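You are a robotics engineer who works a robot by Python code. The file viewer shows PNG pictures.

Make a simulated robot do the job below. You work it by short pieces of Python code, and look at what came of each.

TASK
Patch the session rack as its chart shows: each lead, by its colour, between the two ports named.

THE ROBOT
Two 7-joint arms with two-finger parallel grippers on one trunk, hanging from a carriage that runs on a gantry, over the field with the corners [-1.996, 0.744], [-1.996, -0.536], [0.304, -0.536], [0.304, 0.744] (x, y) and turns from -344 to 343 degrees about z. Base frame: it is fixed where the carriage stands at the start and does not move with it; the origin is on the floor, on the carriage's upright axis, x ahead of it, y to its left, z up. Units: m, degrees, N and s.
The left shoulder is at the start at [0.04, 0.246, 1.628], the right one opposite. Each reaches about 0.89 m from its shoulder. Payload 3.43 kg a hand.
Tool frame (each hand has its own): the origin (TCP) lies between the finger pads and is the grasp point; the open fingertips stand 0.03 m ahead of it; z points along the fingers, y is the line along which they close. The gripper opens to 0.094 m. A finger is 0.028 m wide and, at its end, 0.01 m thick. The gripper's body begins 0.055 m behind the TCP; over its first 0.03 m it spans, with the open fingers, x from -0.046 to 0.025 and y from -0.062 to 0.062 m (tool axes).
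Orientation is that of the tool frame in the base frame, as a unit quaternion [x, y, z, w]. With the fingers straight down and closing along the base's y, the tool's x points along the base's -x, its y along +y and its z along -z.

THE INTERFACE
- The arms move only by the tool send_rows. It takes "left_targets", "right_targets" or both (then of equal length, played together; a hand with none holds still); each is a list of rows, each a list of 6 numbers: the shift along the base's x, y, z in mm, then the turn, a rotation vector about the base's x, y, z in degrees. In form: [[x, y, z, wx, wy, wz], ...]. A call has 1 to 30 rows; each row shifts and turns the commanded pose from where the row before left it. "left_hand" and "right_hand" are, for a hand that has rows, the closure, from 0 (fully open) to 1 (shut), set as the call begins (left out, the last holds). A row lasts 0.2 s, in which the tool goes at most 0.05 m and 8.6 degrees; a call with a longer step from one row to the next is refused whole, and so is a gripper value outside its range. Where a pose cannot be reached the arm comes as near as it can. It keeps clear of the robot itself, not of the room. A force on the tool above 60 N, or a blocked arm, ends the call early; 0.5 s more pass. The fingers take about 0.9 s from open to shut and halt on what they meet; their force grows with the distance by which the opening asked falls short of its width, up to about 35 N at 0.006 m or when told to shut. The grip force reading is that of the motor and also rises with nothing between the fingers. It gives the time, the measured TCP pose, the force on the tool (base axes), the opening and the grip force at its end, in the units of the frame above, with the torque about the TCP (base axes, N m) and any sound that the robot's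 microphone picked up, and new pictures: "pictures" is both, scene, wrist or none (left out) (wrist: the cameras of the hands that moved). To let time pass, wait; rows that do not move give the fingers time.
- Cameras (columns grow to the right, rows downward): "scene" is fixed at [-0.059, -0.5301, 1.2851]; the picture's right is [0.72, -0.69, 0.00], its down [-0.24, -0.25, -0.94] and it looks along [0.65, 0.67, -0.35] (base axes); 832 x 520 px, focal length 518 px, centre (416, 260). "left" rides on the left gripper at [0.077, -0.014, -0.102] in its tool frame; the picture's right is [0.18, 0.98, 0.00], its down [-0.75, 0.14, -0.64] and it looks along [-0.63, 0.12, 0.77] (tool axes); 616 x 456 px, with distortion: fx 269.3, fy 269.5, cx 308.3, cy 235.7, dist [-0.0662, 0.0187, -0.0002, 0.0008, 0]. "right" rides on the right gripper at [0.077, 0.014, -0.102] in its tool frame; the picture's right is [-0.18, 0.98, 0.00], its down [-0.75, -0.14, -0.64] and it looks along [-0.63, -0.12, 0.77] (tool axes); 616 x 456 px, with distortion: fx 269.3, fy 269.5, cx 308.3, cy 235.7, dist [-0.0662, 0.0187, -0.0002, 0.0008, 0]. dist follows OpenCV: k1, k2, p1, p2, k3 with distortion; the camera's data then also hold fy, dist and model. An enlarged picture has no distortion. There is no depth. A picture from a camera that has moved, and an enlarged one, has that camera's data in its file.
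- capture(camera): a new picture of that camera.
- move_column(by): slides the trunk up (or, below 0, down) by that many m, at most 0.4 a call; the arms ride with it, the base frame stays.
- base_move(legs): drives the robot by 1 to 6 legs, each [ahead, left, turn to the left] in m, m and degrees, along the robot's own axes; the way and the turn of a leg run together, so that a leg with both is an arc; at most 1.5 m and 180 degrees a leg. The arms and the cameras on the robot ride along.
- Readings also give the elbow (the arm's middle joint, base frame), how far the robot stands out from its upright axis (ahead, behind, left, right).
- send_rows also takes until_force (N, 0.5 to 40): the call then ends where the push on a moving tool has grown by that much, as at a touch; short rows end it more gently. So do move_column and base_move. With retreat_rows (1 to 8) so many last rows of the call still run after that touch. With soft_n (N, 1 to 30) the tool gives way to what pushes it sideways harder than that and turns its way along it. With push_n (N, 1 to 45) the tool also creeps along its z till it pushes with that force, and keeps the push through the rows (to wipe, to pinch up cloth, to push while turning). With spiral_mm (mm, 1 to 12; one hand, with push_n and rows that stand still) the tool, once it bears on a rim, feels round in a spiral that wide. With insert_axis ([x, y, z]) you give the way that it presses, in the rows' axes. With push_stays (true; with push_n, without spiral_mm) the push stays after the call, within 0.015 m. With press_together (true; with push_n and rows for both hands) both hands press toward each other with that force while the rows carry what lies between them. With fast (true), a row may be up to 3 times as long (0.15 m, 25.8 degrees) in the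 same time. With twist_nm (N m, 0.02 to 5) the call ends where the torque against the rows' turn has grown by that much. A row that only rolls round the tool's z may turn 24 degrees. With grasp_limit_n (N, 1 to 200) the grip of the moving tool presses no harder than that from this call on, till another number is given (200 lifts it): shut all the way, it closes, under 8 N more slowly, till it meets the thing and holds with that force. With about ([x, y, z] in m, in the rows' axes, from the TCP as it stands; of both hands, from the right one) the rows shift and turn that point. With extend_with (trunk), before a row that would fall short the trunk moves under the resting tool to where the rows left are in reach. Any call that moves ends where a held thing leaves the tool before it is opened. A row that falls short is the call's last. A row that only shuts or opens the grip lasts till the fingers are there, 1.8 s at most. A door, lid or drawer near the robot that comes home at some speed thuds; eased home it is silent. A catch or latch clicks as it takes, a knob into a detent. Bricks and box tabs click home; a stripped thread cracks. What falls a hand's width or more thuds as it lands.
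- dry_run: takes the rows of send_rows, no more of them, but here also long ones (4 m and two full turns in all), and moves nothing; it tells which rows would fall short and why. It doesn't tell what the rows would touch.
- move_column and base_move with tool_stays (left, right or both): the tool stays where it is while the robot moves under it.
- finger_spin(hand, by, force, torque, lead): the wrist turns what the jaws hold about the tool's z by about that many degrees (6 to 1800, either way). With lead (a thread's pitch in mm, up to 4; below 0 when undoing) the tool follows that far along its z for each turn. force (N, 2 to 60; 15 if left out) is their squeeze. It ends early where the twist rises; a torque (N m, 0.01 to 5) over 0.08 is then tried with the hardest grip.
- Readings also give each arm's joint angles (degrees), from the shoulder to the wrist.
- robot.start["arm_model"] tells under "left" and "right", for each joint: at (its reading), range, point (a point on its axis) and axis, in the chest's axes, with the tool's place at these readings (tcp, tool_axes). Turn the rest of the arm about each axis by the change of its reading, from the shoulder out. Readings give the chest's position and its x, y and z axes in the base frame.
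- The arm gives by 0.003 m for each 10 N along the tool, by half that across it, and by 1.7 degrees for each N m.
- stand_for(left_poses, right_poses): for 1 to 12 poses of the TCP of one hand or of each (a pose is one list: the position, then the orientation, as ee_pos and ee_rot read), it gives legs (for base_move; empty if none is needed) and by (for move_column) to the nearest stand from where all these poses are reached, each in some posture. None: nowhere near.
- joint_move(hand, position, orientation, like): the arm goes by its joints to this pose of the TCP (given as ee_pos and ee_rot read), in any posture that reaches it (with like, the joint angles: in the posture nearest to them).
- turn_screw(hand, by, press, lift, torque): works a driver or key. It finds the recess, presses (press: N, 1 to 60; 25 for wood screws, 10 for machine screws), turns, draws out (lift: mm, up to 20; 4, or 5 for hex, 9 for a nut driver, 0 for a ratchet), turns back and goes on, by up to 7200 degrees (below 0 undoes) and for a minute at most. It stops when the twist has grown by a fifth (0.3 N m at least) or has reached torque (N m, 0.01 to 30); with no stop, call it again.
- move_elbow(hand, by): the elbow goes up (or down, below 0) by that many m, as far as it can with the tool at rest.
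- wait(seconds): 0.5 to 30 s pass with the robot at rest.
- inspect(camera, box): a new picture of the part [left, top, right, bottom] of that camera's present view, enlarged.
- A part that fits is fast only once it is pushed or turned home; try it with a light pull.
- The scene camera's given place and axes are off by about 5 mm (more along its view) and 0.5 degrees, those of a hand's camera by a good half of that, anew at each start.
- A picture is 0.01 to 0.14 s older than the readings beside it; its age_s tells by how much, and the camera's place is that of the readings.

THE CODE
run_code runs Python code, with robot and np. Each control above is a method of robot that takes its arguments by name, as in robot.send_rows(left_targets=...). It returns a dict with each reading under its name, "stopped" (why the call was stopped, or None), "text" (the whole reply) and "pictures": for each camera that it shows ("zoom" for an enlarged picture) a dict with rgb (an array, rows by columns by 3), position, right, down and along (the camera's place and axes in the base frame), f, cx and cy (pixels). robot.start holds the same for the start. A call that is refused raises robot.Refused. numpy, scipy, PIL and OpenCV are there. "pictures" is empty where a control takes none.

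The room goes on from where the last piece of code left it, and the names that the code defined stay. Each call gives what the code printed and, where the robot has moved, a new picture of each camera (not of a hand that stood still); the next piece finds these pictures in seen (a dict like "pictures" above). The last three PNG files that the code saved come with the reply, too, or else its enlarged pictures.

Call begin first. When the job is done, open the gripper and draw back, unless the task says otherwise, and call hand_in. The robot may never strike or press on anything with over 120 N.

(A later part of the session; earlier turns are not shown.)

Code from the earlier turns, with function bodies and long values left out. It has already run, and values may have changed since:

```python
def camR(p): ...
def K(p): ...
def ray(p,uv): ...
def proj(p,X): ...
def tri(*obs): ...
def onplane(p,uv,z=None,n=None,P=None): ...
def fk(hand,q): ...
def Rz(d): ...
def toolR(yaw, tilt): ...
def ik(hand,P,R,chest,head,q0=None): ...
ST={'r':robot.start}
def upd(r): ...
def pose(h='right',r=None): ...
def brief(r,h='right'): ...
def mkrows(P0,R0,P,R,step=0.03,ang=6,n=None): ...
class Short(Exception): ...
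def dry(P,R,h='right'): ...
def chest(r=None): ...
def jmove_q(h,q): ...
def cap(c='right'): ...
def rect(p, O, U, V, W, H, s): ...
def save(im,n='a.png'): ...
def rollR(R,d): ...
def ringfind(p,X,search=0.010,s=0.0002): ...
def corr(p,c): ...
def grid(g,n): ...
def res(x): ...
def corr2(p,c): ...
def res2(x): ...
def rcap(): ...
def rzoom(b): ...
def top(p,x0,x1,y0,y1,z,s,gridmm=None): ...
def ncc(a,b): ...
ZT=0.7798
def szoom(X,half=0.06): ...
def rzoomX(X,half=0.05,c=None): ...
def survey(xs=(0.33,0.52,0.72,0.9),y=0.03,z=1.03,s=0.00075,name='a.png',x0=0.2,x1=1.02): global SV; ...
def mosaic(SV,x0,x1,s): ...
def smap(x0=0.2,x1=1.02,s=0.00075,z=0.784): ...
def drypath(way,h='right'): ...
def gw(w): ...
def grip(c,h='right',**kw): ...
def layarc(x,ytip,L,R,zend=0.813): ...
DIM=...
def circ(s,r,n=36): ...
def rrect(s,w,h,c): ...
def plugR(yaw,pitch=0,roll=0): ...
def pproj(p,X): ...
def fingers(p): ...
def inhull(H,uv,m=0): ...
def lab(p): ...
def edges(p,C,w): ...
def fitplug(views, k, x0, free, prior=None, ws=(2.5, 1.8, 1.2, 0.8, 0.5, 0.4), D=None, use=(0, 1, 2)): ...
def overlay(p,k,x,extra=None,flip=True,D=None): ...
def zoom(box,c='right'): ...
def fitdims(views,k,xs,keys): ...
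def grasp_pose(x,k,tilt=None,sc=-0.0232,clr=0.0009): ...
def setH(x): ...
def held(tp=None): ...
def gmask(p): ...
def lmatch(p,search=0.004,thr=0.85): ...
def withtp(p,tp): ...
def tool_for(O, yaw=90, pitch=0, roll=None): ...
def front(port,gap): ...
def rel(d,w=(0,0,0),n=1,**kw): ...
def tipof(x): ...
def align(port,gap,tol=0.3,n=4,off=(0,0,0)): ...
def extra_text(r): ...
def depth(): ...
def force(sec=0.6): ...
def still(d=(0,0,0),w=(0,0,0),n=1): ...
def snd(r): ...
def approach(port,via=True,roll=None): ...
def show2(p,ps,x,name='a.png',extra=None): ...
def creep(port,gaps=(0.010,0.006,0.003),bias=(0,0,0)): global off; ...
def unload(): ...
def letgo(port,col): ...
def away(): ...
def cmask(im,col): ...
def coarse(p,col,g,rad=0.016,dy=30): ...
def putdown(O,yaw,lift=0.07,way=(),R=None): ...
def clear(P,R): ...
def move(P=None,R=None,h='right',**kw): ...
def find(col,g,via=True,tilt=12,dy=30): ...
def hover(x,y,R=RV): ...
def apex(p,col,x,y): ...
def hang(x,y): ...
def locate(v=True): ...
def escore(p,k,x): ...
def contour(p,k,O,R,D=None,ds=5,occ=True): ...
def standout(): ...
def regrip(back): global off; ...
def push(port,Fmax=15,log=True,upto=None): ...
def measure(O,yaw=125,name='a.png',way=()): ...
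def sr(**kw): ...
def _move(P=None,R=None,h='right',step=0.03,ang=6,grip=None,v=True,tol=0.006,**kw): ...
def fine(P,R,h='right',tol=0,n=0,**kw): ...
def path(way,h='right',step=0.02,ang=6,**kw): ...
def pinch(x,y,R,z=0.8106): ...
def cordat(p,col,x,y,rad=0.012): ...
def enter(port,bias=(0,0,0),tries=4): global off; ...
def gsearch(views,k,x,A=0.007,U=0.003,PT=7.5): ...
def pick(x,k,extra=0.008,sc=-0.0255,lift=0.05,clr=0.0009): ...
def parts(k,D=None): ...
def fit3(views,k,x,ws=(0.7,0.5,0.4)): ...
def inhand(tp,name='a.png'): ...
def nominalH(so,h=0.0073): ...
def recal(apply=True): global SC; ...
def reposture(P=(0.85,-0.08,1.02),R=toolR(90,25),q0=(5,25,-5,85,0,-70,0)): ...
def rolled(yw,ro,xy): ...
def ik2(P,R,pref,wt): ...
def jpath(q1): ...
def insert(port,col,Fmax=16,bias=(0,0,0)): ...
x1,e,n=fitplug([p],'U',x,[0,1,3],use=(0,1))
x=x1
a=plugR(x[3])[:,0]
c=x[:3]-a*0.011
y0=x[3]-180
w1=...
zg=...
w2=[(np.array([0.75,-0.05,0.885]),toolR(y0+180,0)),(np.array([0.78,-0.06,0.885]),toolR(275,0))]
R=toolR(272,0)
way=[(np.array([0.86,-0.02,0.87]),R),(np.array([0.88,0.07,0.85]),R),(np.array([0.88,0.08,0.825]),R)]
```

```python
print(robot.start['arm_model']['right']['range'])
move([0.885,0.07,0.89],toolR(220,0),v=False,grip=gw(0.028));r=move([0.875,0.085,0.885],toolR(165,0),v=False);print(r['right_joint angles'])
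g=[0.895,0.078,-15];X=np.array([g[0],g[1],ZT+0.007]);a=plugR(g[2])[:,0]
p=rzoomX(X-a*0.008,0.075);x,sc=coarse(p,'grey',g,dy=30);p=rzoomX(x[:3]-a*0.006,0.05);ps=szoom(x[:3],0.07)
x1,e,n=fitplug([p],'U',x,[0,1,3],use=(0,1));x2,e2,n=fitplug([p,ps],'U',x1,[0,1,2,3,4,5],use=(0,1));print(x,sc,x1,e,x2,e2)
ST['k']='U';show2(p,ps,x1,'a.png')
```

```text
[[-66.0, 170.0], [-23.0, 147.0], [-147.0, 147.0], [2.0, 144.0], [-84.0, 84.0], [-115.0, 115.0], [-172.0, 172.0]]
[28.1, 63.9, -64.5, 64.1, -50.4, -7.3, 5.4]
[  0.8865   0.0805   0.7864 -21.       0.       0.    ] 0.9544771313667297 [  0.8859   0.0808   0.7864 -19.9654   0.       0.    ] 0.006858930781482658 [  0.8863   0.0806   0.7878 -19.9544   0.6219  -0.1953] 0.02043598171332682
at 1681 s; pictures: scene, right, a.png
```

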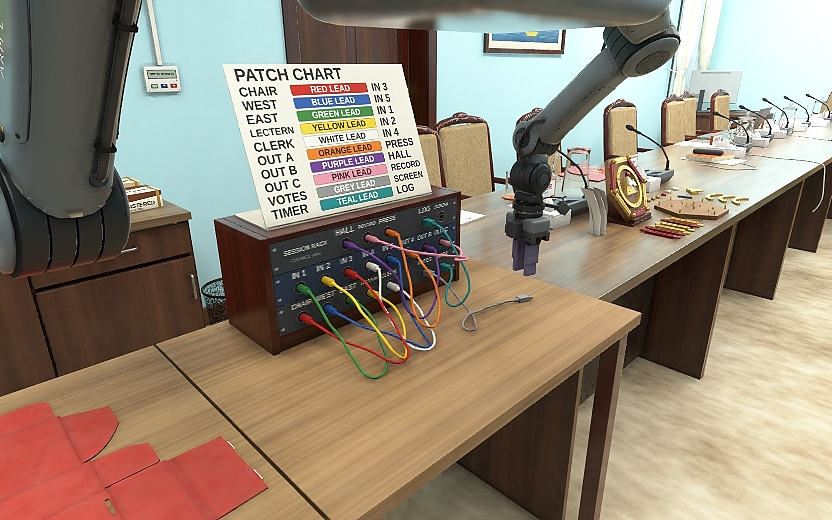

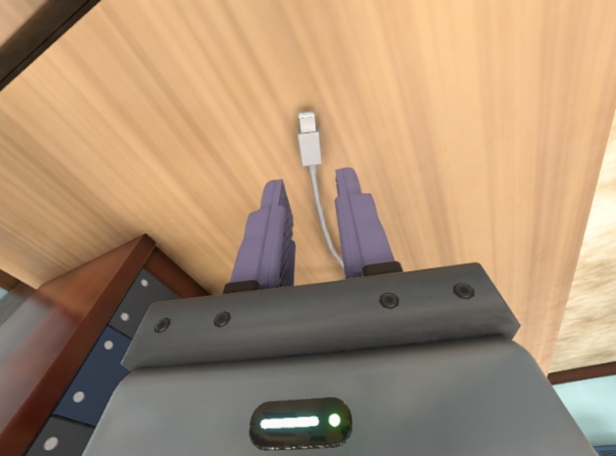

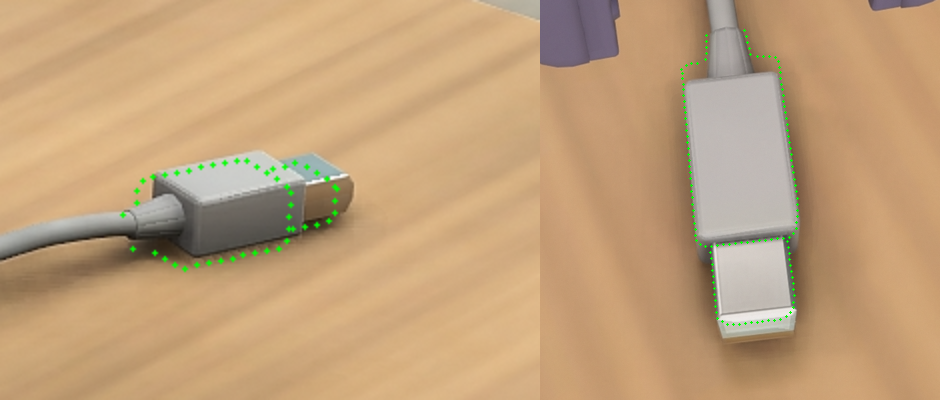

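```python
x=x1;a=plugR(x[3])[:,0];c=x[:3]-a*0.008;y0=x[3]+180;R=toolR(y0,0)
w1=[(np.array([c[0],c[1],0.87]),R),(np.array([0.84,0.03,0.96]),toolR(y0+30,0)),(np.array([0.77,0.0,0.985]),toolR(y0+90,0)),(np.array([0.70,-0.01,0.975]),toolR(y0+150,0)),(np.array([0.66,-0.02,0.95]),toolR(y0+165,0))]
if drypath([(np.array([c[0],c[1],0.811]),R)]+w1+[(np.array([0.62,-0.04,0.811]),toolR(y0+165,0))]):
    move([c[0],c[1],0.83],R,v=False)
    r=move([c[0],c[1],0.8115],R,step=0.003,until_force=3,v=False);print(r['stopped'],pose()[0])
    r=grip(1.0,grasp_limit_n=200);print(r['right_gripper_width'],r['right_grasp_force'])
    if abs(r['right_gripper_width']-0.0146)>0.002:raise Short('width')
    zg=pose()[0][2]
    path(w1,step=0.012,ang=5);print(ST['r']['right_contact_force'],ST['r']['right_joint angles']);zoom([400,200,600,360],'scene')
```

```text
12 every row is in reach
None [0.8782 0.0857 0.8105]
0.0146 35.5
[0.7, -0.1, 0.2] [27.2, 73.7, -76.5, 116.6, -50.1, -33.3, -118.1]
at 1695 s; pictures: scene, right, 2289_zoom.png
```

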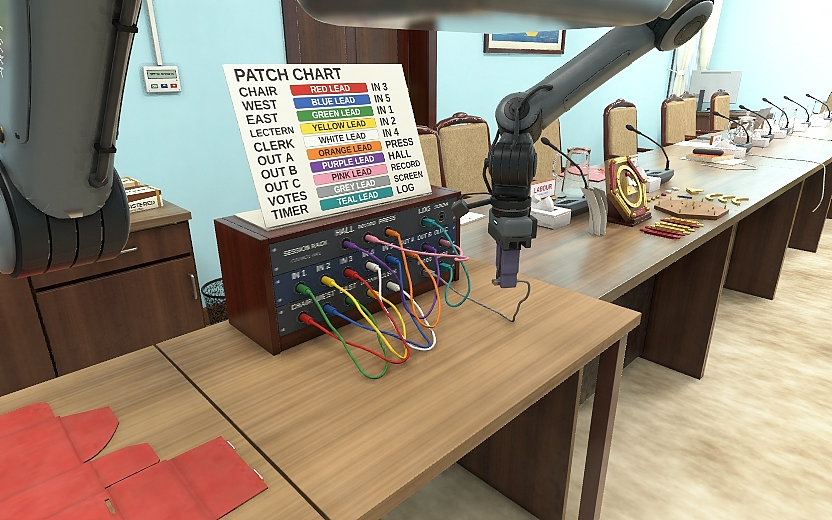

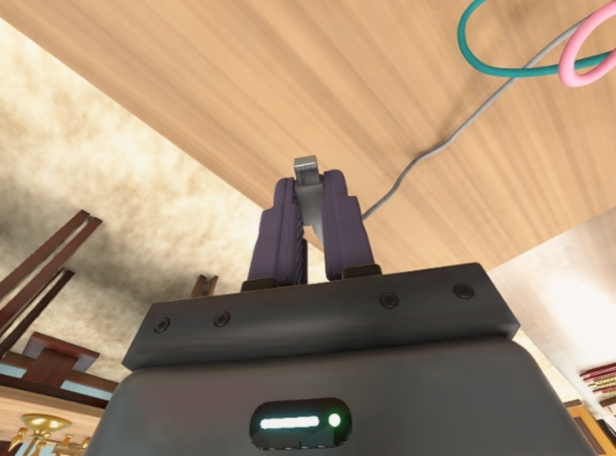

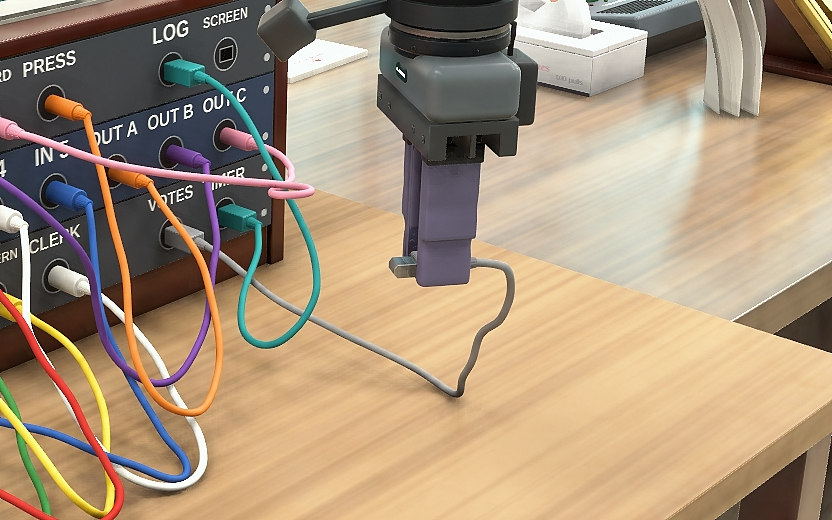

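```python
R=toolR(335,0);way=[(np.array([0.63,-0.03,0.88]),R),(np.array([0.61,-0.025,0.825]),R)]
if drypath(way+[(np.array([0.61,-0.025,0.811]),R)]):
    path(way,step=0.01,ang=5);zoom([400,240,600,400],'scene')
    r=move([0.61,-0.025,zg+0.0005],R,step=0.003,until_force=3,v=False);print(r['stopped'],pose()[0],r['right_contact_force'])
    grip(gw(0.027));move(pose()[0]+[0,0,0.08],R,step=0.012,v=False)
    save(smap(x0=0.5,s=0.0007),'b.png')
```

```text
3 every row is in reach
None [ 0.6119 -0.0256  0.8111] [-0.1, 0.6, -0.6]
at 1703 s; pictures: scene, right, b.png
```

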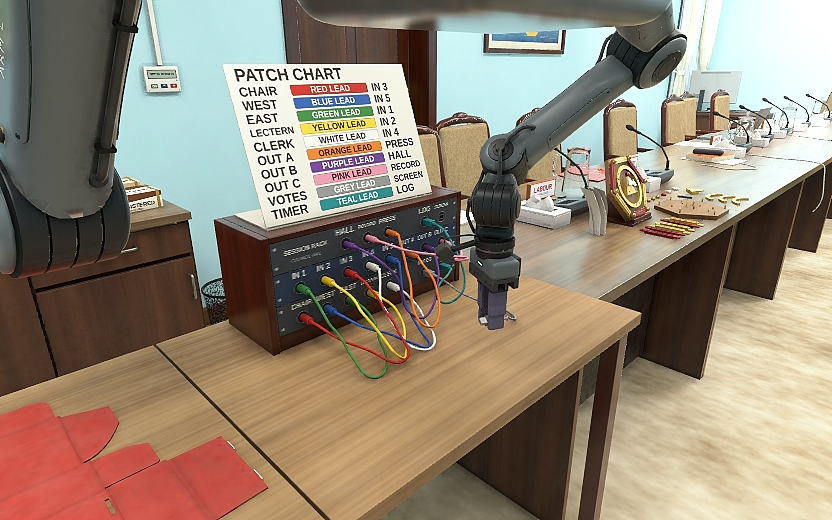

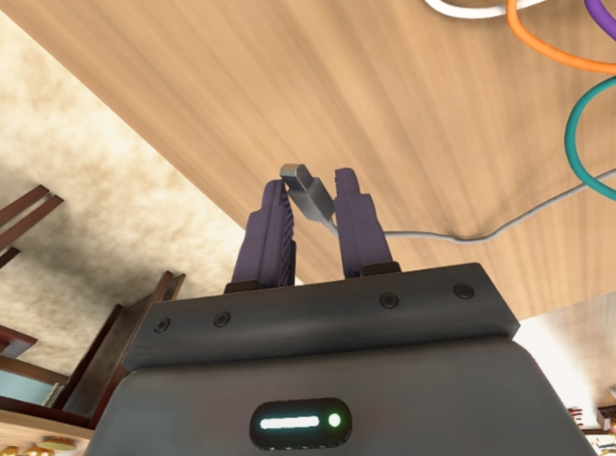

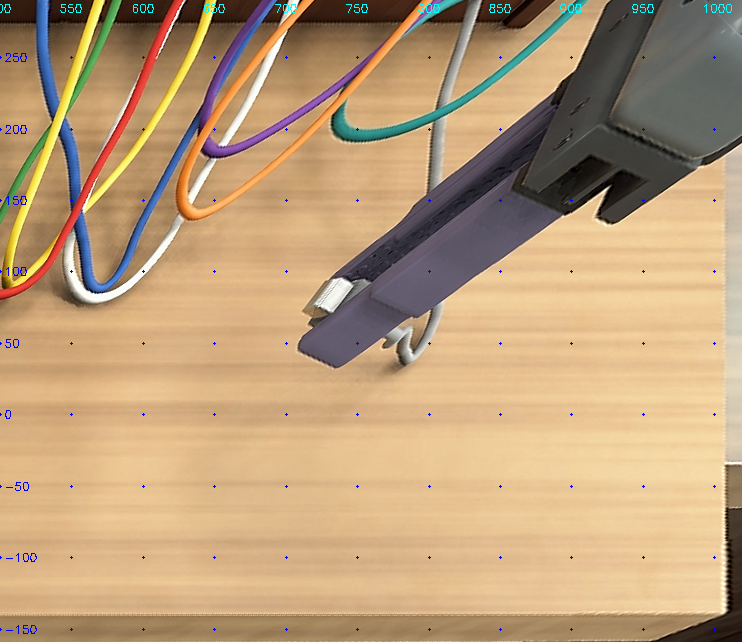

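```python
P,R=pose()
r=move([0.61,-0.025,0.8125],toolR(335,0),step=0.004,until_force=3,v=False);print(r['stopped'],pose()[0],r['right_contact_force'])
zoom([420,270,570,380],'scene')
```

```text
None [ 0.6108 -0.0264  0.8149] [-0.5, 0.4, 0.0]
at 1707 s; pictures: scene, right, 2302_zoom.png
```

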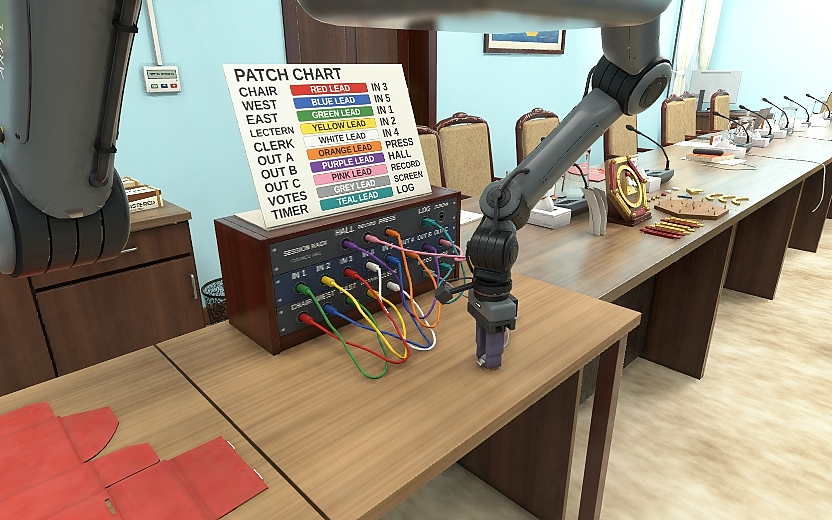

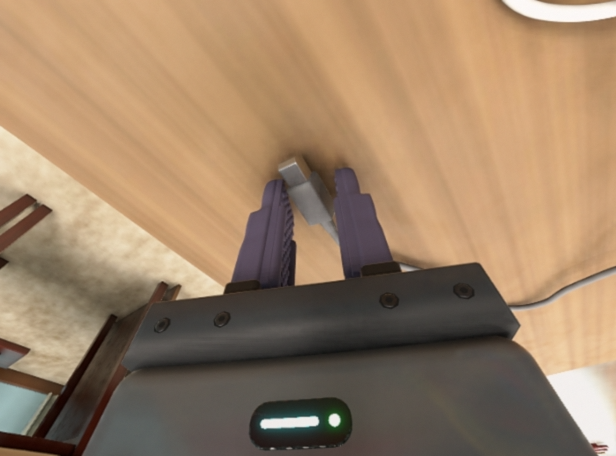

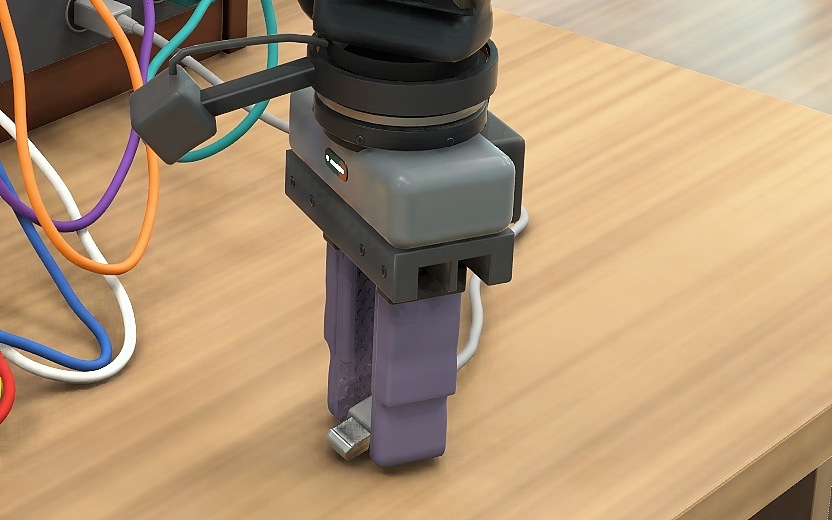

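```python
move([0.61,-0.025,0.810],toolR(335,0),step=0.002,until_force=3,v=False)
grip(gw(0.045));grip(gw(0.065));zoom([420,270,570,380],'scene')
r=move(pose()[0]+[0,0,0.025],toolR(335,0),step=0.006,v=False);zoom([420,270,570,380],'scene')
```

```text
at 1711 s; pictures: scene, right, 2307_zoom.png, 2309_zoom.png
```

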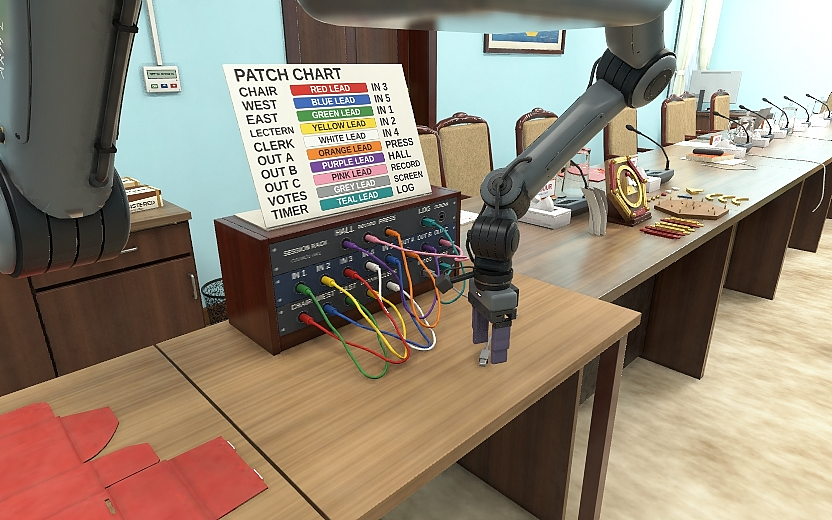

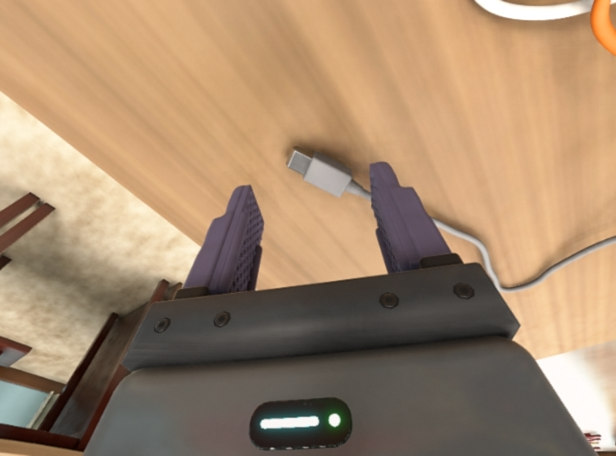

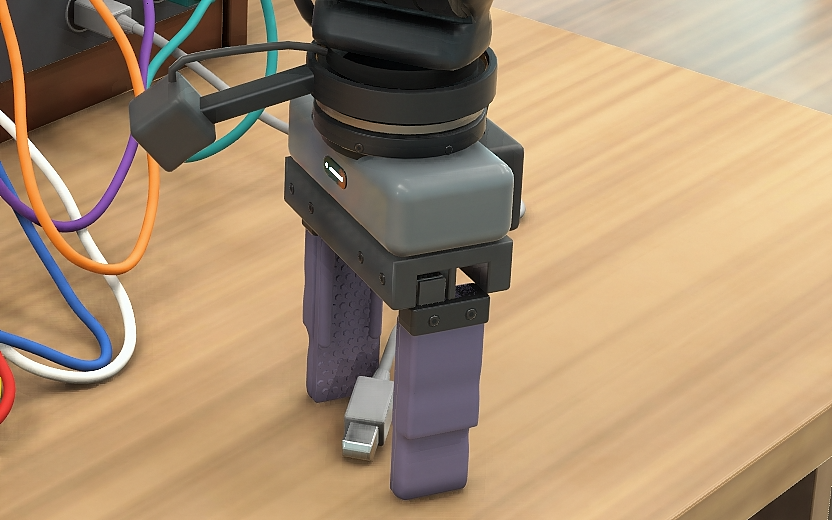

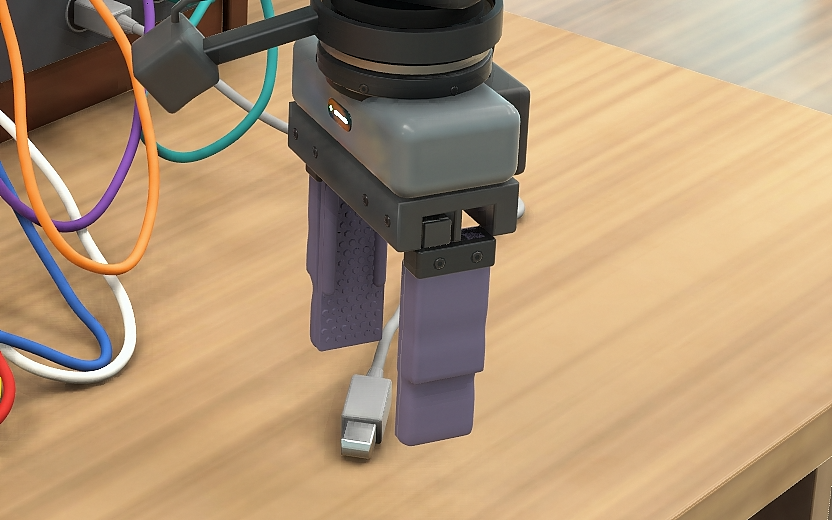

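```python
way=[(np.array([0.62,-0.03,0.92]),toolR(335,0)),(np.array([0.68,-0.03,0.96]),toolR(270,0)),(np.array([0.70,-0.03,0.96]),toolR(180,0)),(np.array([0.68,-0.03,0.95]),toolR(90,0)),(np.array([0.615,-0.015,0.89]),toolR(32,0))]
if drypath(way):
    r=path(way,step=0.02,ang=8);grip(gw(0.028));print(r['right_joint angles'])
    g=[0.595,-0.025,210];X=np.array([g[0],g[1],ZT+0.007]);a=plugR(g[2])[:,0]
    p=rzoomX(X-a*0.008,0.075);x,sc=coarse(p,'grey',g,dy=30);p=rzoomX(x[:3]-a*0.006,0.05);ps=szoom(x[:3],0.07)
    x1,e,n=fitplug([p],'U',x,[0,1,3],use=(0,1));x2,e2,n=fitplug([p,ps],'U',x1,[0,1,2,3,4,5],use=(0,1));print(x,sc,x1,e,x2,e2)
    ST['k']='U';show2(p,ps,x1,'a.png')
```

```text
12 every row is in reach
[9.2, 59.2, -57.9, 105.7, -51.5, -40.9, 166.4]
[  0.604   -0.021    0.7864 210.       0.       0.    ] 0.9468349814414978 [  0.6041  -0.0206   0.7864 209.197    0.       0.    ] 0.00855881579495377 [  0.6043  -0.0208   0.7837 209.6237  -8.1792  -1.1136] 0.015622425942193057
at 1722 s; pictures: scene, right, a.png
```

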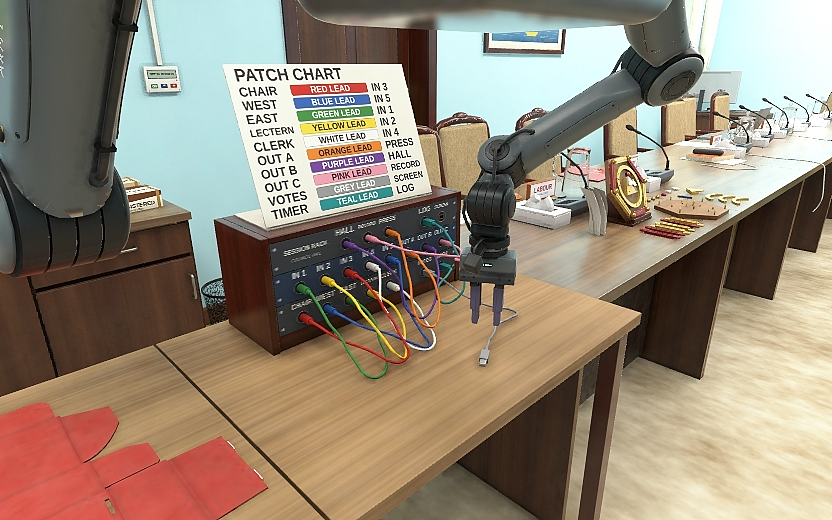

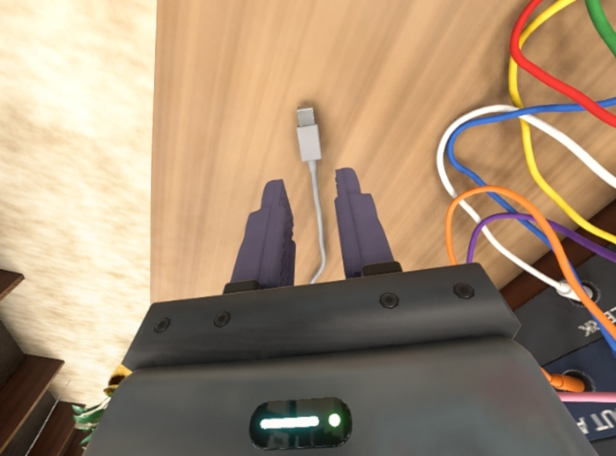

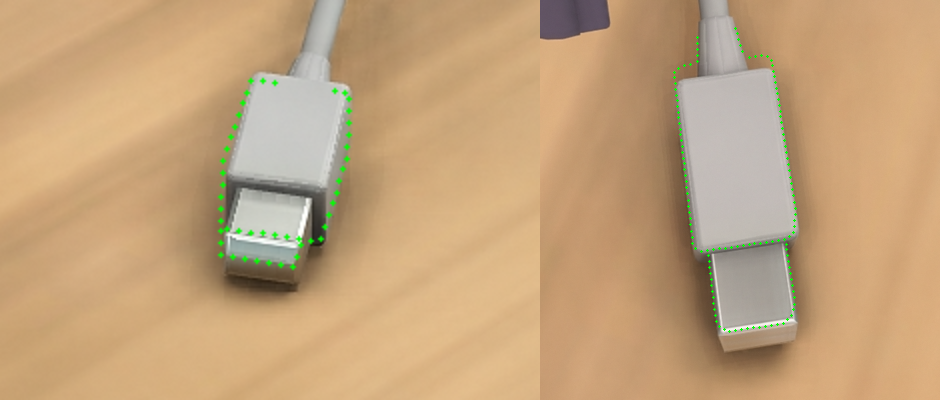

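```python
x=x1;a=plugR(x[3])[:,0];c=x[:3]-a*0.008;R=toolR(32,0)
w1=[(np.array([c[0]+0.005,c[1],0.86]),R),(np.array([0.68,-0.06,0.87]),toolR(60,0)),(np.array([0.77,-0.09,0.87]),toolR(110,0)),(np.array([0.86,-0.07,0.86]),toolR(150,0)),(np.array([0.915,-0.01,0.85]),toolR(185,0)),(np.array([0.93,0.07,0.835]),toolR(210,0))]
if drypath([(np.array([c[0],c[1],0.811]),R)]+w1+[(np.array([0.93,0.08,0.811]),toolR(210,0))]):
    move([c[0],c[1],0.83],R,v=False)
    r=move([c[0],c[1],0.8115],R,step=0.003,until_force=3,v=False);print(r['stopped'],pose()[0])
    r=grip(1.0,grasp_limit_n=200);print(r['right_gripper_width'],r['right_grasp_force'])
    if abs(r['right_gripper_width']-0.0146)>0.002:raise Short('width')
    zg=pose()[0][2]
    path(w1[:3],step=0.012,ang=5);print(ST['r']['right_contact_force']);zoom([420,220,640,370],'scene')
    path(w1[3:],step=0.012,ang=5);print(ST['r']['right_contact_force'],ST['r']['right_joint angles']);zoom([420,220,640,370],'scene')
```

```text
11 every row is in reach
None [ 0.6114 -0.0171  0.8114]
0.0149 35.0
[0.4, -1.2, -0.5]
[1.0, -1.1, 0.1] [36.4, 54.5, -84.3, 38.5, -42.1, 9.7, -45.0]
at 1736 s; pictures: scene, right, 2324_zoom.png, 2326_zoom.png
```

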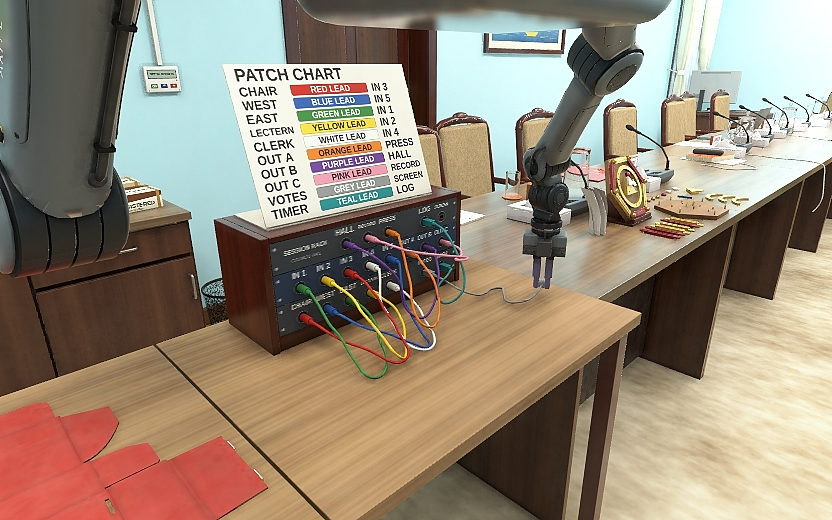

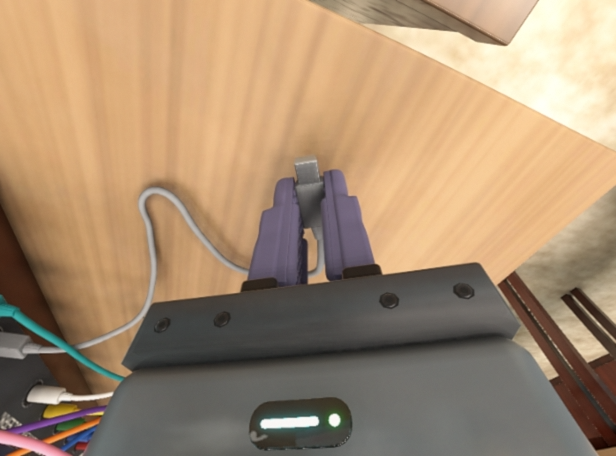

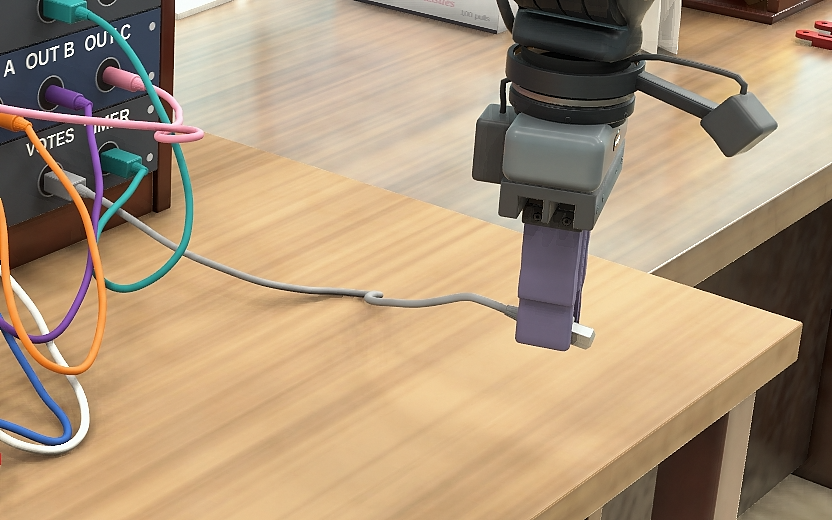

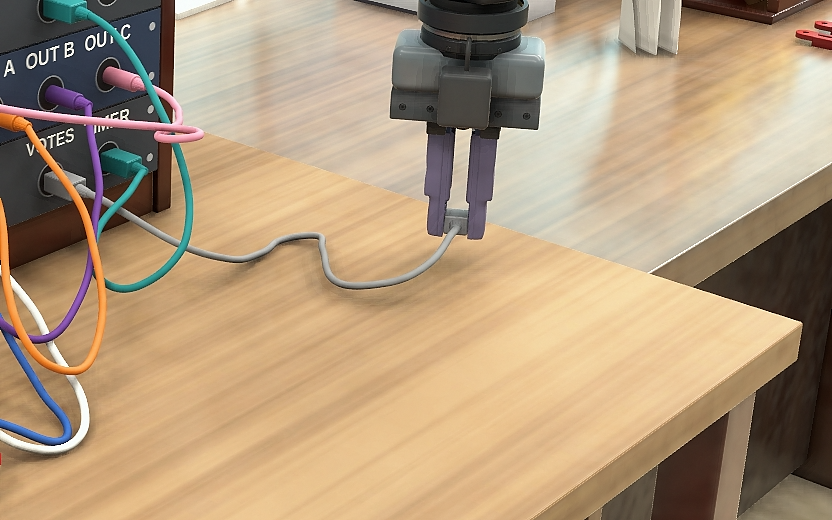

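```python
R=toolR(212,0)
move([0.922,0.078,0.822],R,step=0.008,v=False)
r=move([0.922,0.08,zg],R,step=0.003,until_force=3,v=False);print(r['stopped'],pose()[0],r['right_contact_force'])
grip(gw(0.03));grip(gw(0.055));move(pose()[0]+[0,0,0.03],R,step=0.008,v=False);zoom([460,240,600,330],'scene')
```

```text
None [0.9218 0.0795 0.8127] [-1.0, -0.7, 2.5]
at 1741 s; pictures: scene, right, 2333_zoom.png
```

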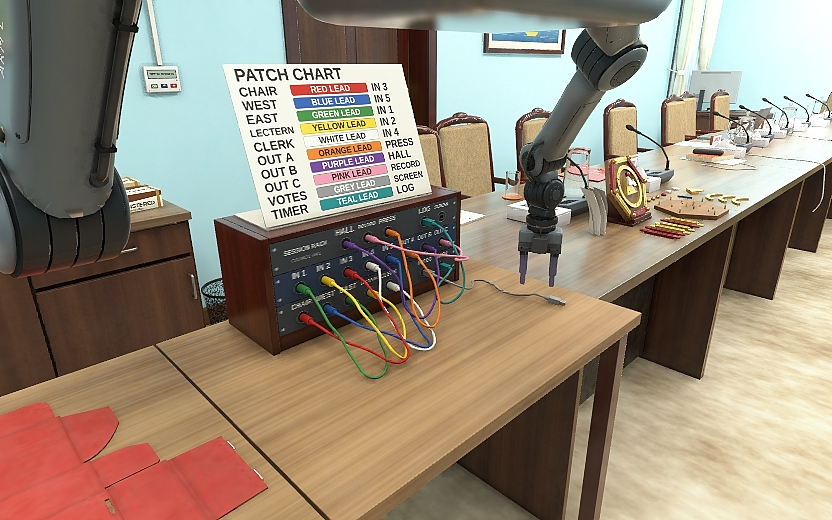

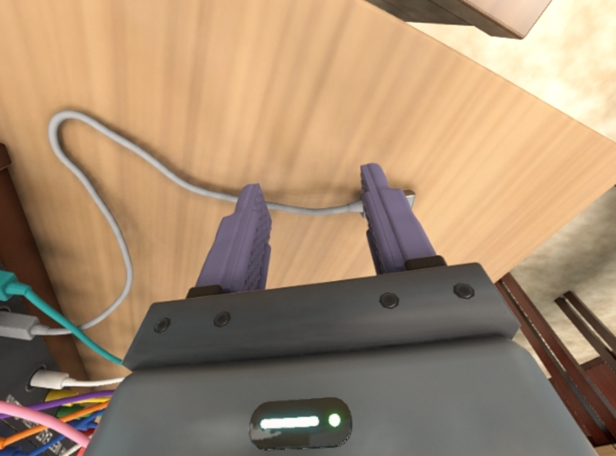

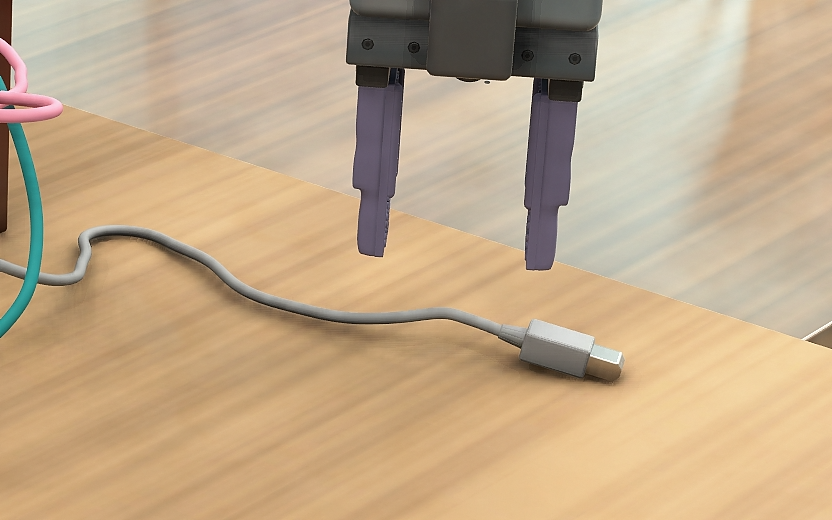

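```python
move(pose()[0]+[0,0,0.05],R,v=False);grip(gw(0.03))
r=move([0.935,0.025,0.895],toolR(290,10),v=False);print(r['right_joint angles'])
im=smap(x0=0.5,s=0.0007);save(im,'b.png')
g=[0.94,0.015,295];X=np.array([g[0],g[1],ZT+0.007]);a=plugR(g[2])[:,0]
p=rzoomX(X-a*0.008,0.075);x,sc=coarse(p,'grey',g,dy=30);p=rzoomX(x[:3]-a*0.006,0.05);ps=szoom(x[:3],0.07)
x1,e,n=fitplug([p],'U',x,[0,1,3],use=(0,1));x2,e2,n=fitplug([p,ps],'U',x1,[0,1,2,3,4,5],use=(0,1));print(x,sc,x1,e,x2,e2)
ST['k']='U';show2(p,ps,x2,'a.png')
P,R=grasp_pose(x1,'U',None,-0.0255,0.0009);print(clear(P,R));drypath([(P+[0,0,0.06],R),(P,R),(P+[0,0,0.07],R),(np.array([0.88,0.02,0.92]),toolR(240,40)),(np.array([0.85,0.04,0.96]),toolR(180,40)),(np.array([0.84,0.10,1.0]),toolR(120,40))])
```

```text
[50.7, 67.7, -103.5, 62.3, -47.6, 4.4, -112.4]
[  0.926    0.01     0.7864 295.       0.       0.    ] 0.8603305816650391 [  0.9247   0.0135   0.7864 295.3128   0.       0.    ] 0.0705357965438549 [  0.9247   0.0141   0.7876 295.6057   0.9973   1.6529] 0.050584109465547485
0.03948063725593487
11 right hand would fall short: row 2, 3, 4, 5, 6, 7, 8, 9, 10, 11 (row 2: joint 3 at its end (1 is at the shoulder); short by 0.004 m and 3.0 degrees; another posture of the arm reaches the last pose; with extend_with the robot looks for a place from which the rows are in reach)
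at 1746 s; pictures: scene, right, b.png, a.png
```

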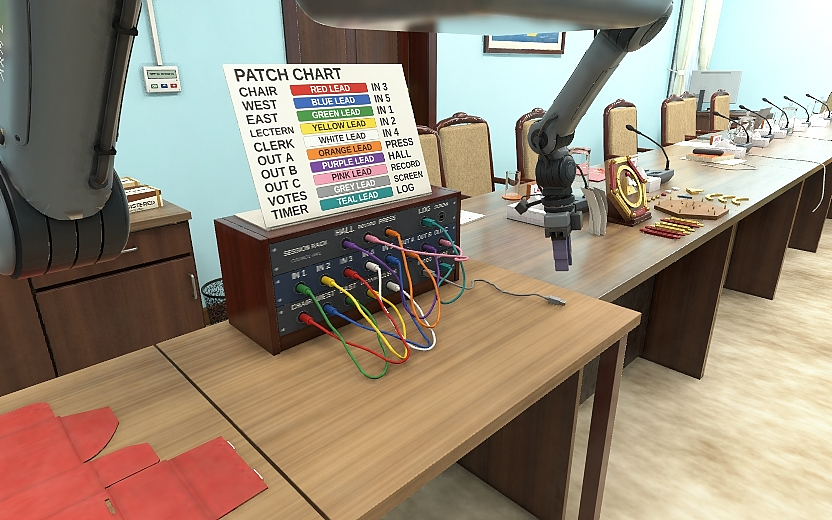

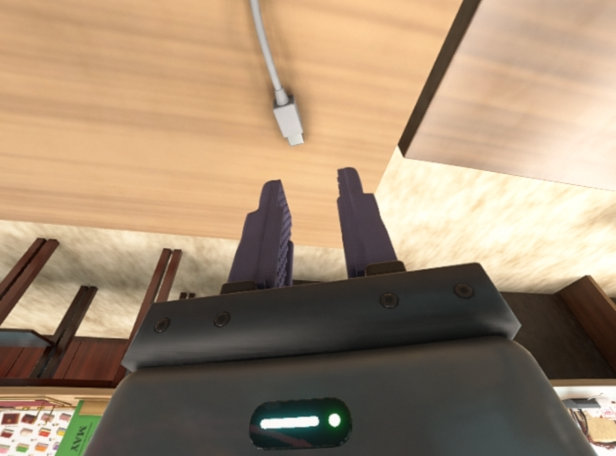

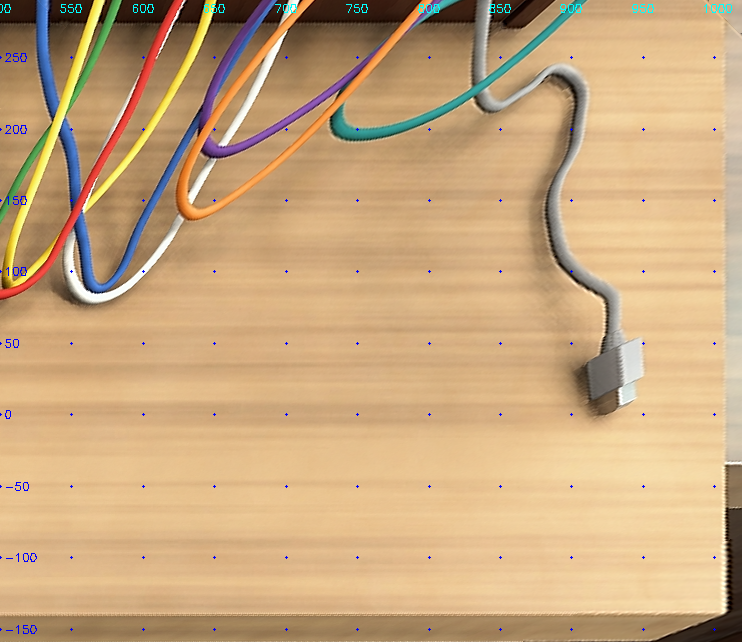

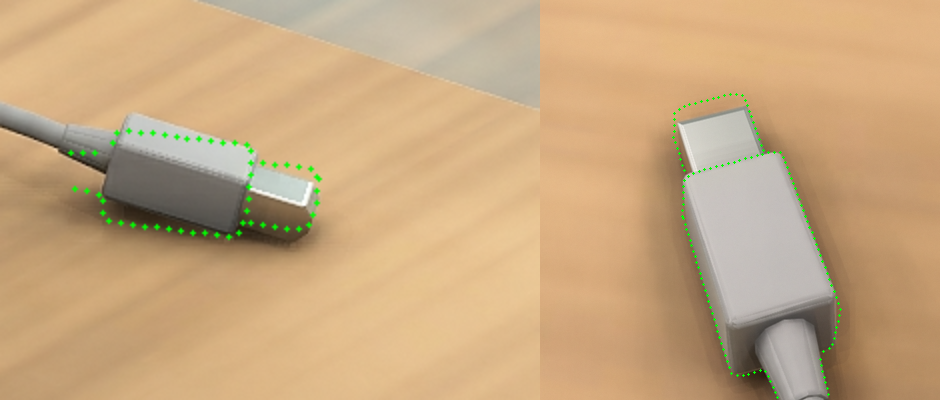

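```python
best=None
for pt in (-8,-12,-16):
    x0=x1.copy();x0[4]=pt;x0[2]=ZT+0.0068
    x2,e2,n=fitplug([p,ps],'U',x0,[0,1,2,3,4,5],use=(0,1));print(pt,x2,e2,n)
    if pt==-12:xb=x2
show2(p,ps,xb,'a.png')
H=nominalH(0.0233,DIM['U']['r'])
def gpose(x,H):
    R=plugR(*x[3:])@H[1].T;return x[:3]-R@H[0],R
P,R=gpose(xb,H);print(P,P+R@[0.014,0,0.03],clear(P,R))
drypath([(P+[0,0,0.06],R),(P,R),(P+[0,0,0.07],R),(np.array([0.88,0.02,0.92]),toolR(240,15)),(np.array([0.86,0.04,0.96]),toolR(180,15)),(np.array([0.85,0.10,1.0]),toolR(120,40))])
```

```text
-8 [  0.9244   0.0145   0.7871 293.615   -9.7657  -0.324 ] 0.012803676829366782 293
-12 [  0.9244   0.0145   0.7871 293.6178  -9.7757  -0.3077] 0.012090066109694477 293
-16 [  0.9244   0.0145   0.7871 293.6129  -9.7236  -0.3083] 0.01252995874352719 293
[0.9138 0.0395 0.8176] [0.9149 0.0367 0.7846] 0.0692085822496698
10 right hand would fall short: row 2 (row 2: joint 3 at its end (1 is at the shoulder); short by 0.02 m and 0.0 degrees; another posture of the arm reaches the last pose; with extend_with the robot looks for a place from which the rows are in reach)
at 1746 s; pictures: scene, a.png
```

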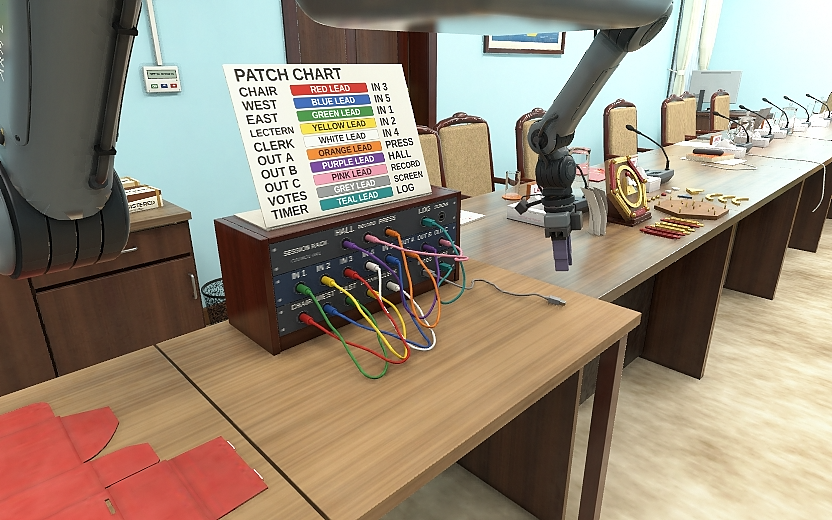

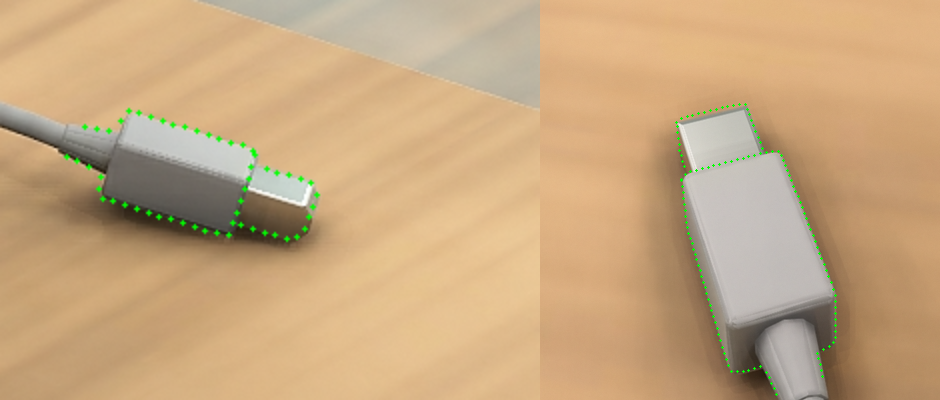

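```python
c,Rc=chest();hd=ST['r']['robot x, y, heading'][2];print(c,hd,ST['r'].get('right_elbow'),[k for k in ST['r'] if 'elbow' in k])
for dz in (0,-0.04,-0.08):
  for s0 in ((50,67,-103,62,-47,4,-112),(30,30,-40,50,-60,-40,-120),(20,20,0,50,-60,-60,-130)):
    q,e,mg,pts=ik('right',P,R,c+np.array([0,0,dz]),hd,q0=s0);print(dz,q.round(0),round(e,2),round(mg,1))
```

```text
[ 0.2969 -0.2497  1.4797] 88.5 [0.8497, -0.1063, 1.3773] ['left_elbow', 'right_elbow']
0 [  44.   28. -147.   13.  -45.   40.  -96.] 6.93 0.0
0 [  33.   35.  -29.   10.  -50.  -51. -172.] 11.07 0.0
0 [  33.   35.  -29.   10.  -50.  -51. -172.] 11.07 0.0
-0.04 [  51.   37. -125.   25.  -60.   20. -112.] 0.02 22.0
-0.04 [  30.   39.  -26.   21.  -63.  -55. -161.] 0.01 10.7
-0.04 [  30.   39.  -26.   21.  -63.  -55. -161.] 0.01 10.7
-0.08 [  56.   48. -112.   42.  -68.    4. -114.] 0.0 16.2
-0.08 [  47.   48.  -88.   37.  -74.  -11. -124.] 0.01 9.8
-0.08 [  36.   47.  -53.   33.  -78.  -35. -137.] 0.05 5.8
at 1746 s; pictures: none, as the robot has not moved
```

```python
r=upd(robot.move_column(by=-0.06,tool_stays='right'));ST['C']=pose();print(r['stopped'],chest()[0],r['right_joint angles'],pose()[0])
ok=drypath([(P+[0,0,0.06],R),(P,R),(P+[0,0,0.07],R),(np.array([0.89,0.02,0.90]),toolR(240,20)),(np.array([0.87,0.04,0.93]),toolR(180,20)),(np.array([0.86,0.10,0.96]),toolR(120,40))])
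if ok:
    move(P+[0,0,0.06],R,v=False,grip=gw(0.024));r=move(P+[0,0,0.024],R,step=0.008,v=False);print(r['right_joint angles'])
    p=rzoomX(xb[:3],0.035);x3,e,n=fitplug([p],'U',xb,[0,1,3],ws=(1.8,1.2,0.8,0.5),use=(0,1));print((plugR(xb[3]).T@(x3[:3]-xb[:3])*1000).round(1),x3[3]-xb[3],e)
    save(overlay(p,'U',x3),'a.png')
```

```text
None [ 0.2968 -0.2499  1.4226] [57.6, 75.6, -102.8, 73.0, -54.4, 0.9, -111.9] [0.9345 0.0252 0.8973]
10 every row is in reach
[54.7, 47.9, -109.1, 41.0, -69.0, 2.6, -115.7]
[-0.9 -0.2  0. ] -0.3176124283909303 0.05163405887607468
at 1750 s; pictures: scene, right, left, a.png
```

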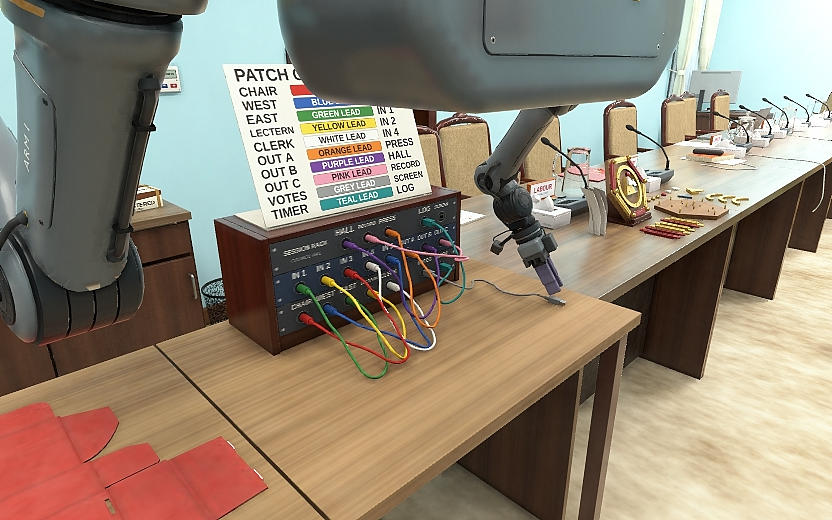

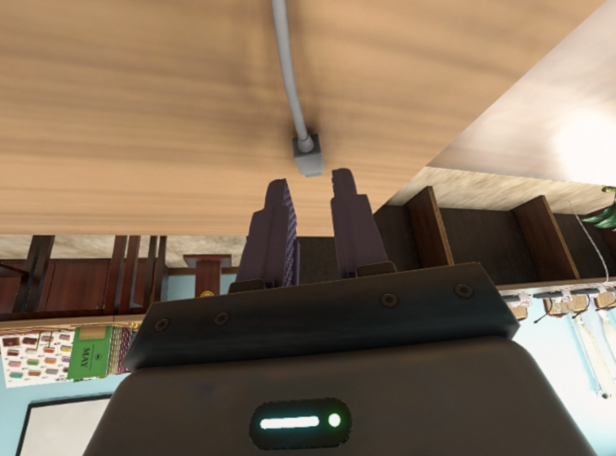

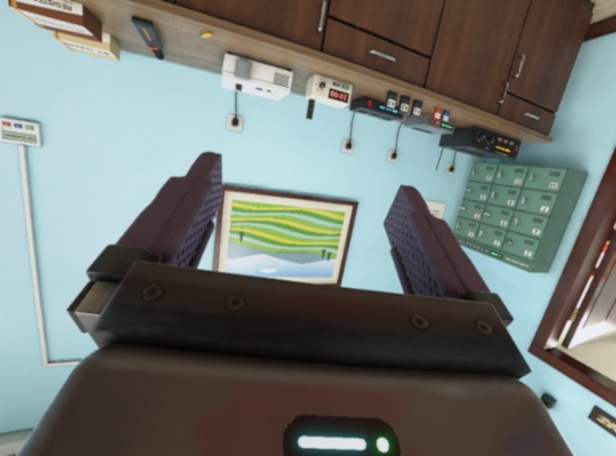

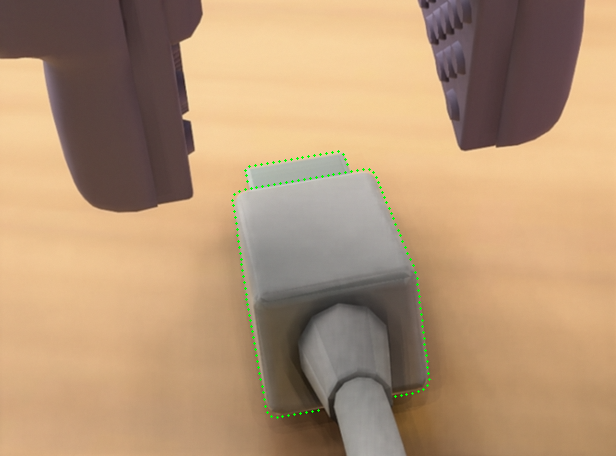

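```python
a=plugR(xb[3])[:,0];Pg=P-a*0.0012+[0,0,-0.001]
r=move(Pg+[0,0,0.008],R,step=0.004,v=False);r=move(Pg,R,step=0.003,until_force=3,v=False);print(r['stopped'],(pose()[0]-Pg)*1000)
if pose()[0][2]>Pg[2]+0.001 and not r['stopped']:r=rel([0,0,-1.2],n=2,until_force=3);print((pose()[0]-Pg)*1000)
r=grip(1.0,grasp_limit_n=200);r=grip(1.0);print(r['right_gripper_width'],r['right_grasp_force'])
if abs(r['right_gripper_width']-0.0146)>0.002:raise Short('width')
ST['H']=nominalH(0.024,0.007);ST['k']='U'
path([(Pg+[0,0,0.07],R),(np.array([0.88,0.02,0.92]),toolR(240,20)),(np.array([0.86,0.03,0.95]),toolR(180,20))],step=0.012,ang=4)
print(ST['r']['right_contact_force'],ST['r']['right_joint angles']);zoom([420,190,640,350],'scene')
```

```text
None [-1.808   0.8431  0.7998]
0.0146 35.4
[0.7, -0.6, -0.8] [40.9, 85.9, -79.9, 84.5, -52.5, 20.5, -3.5]
at 1762 s; pictures: scene, right, 2360_zoom.png
```

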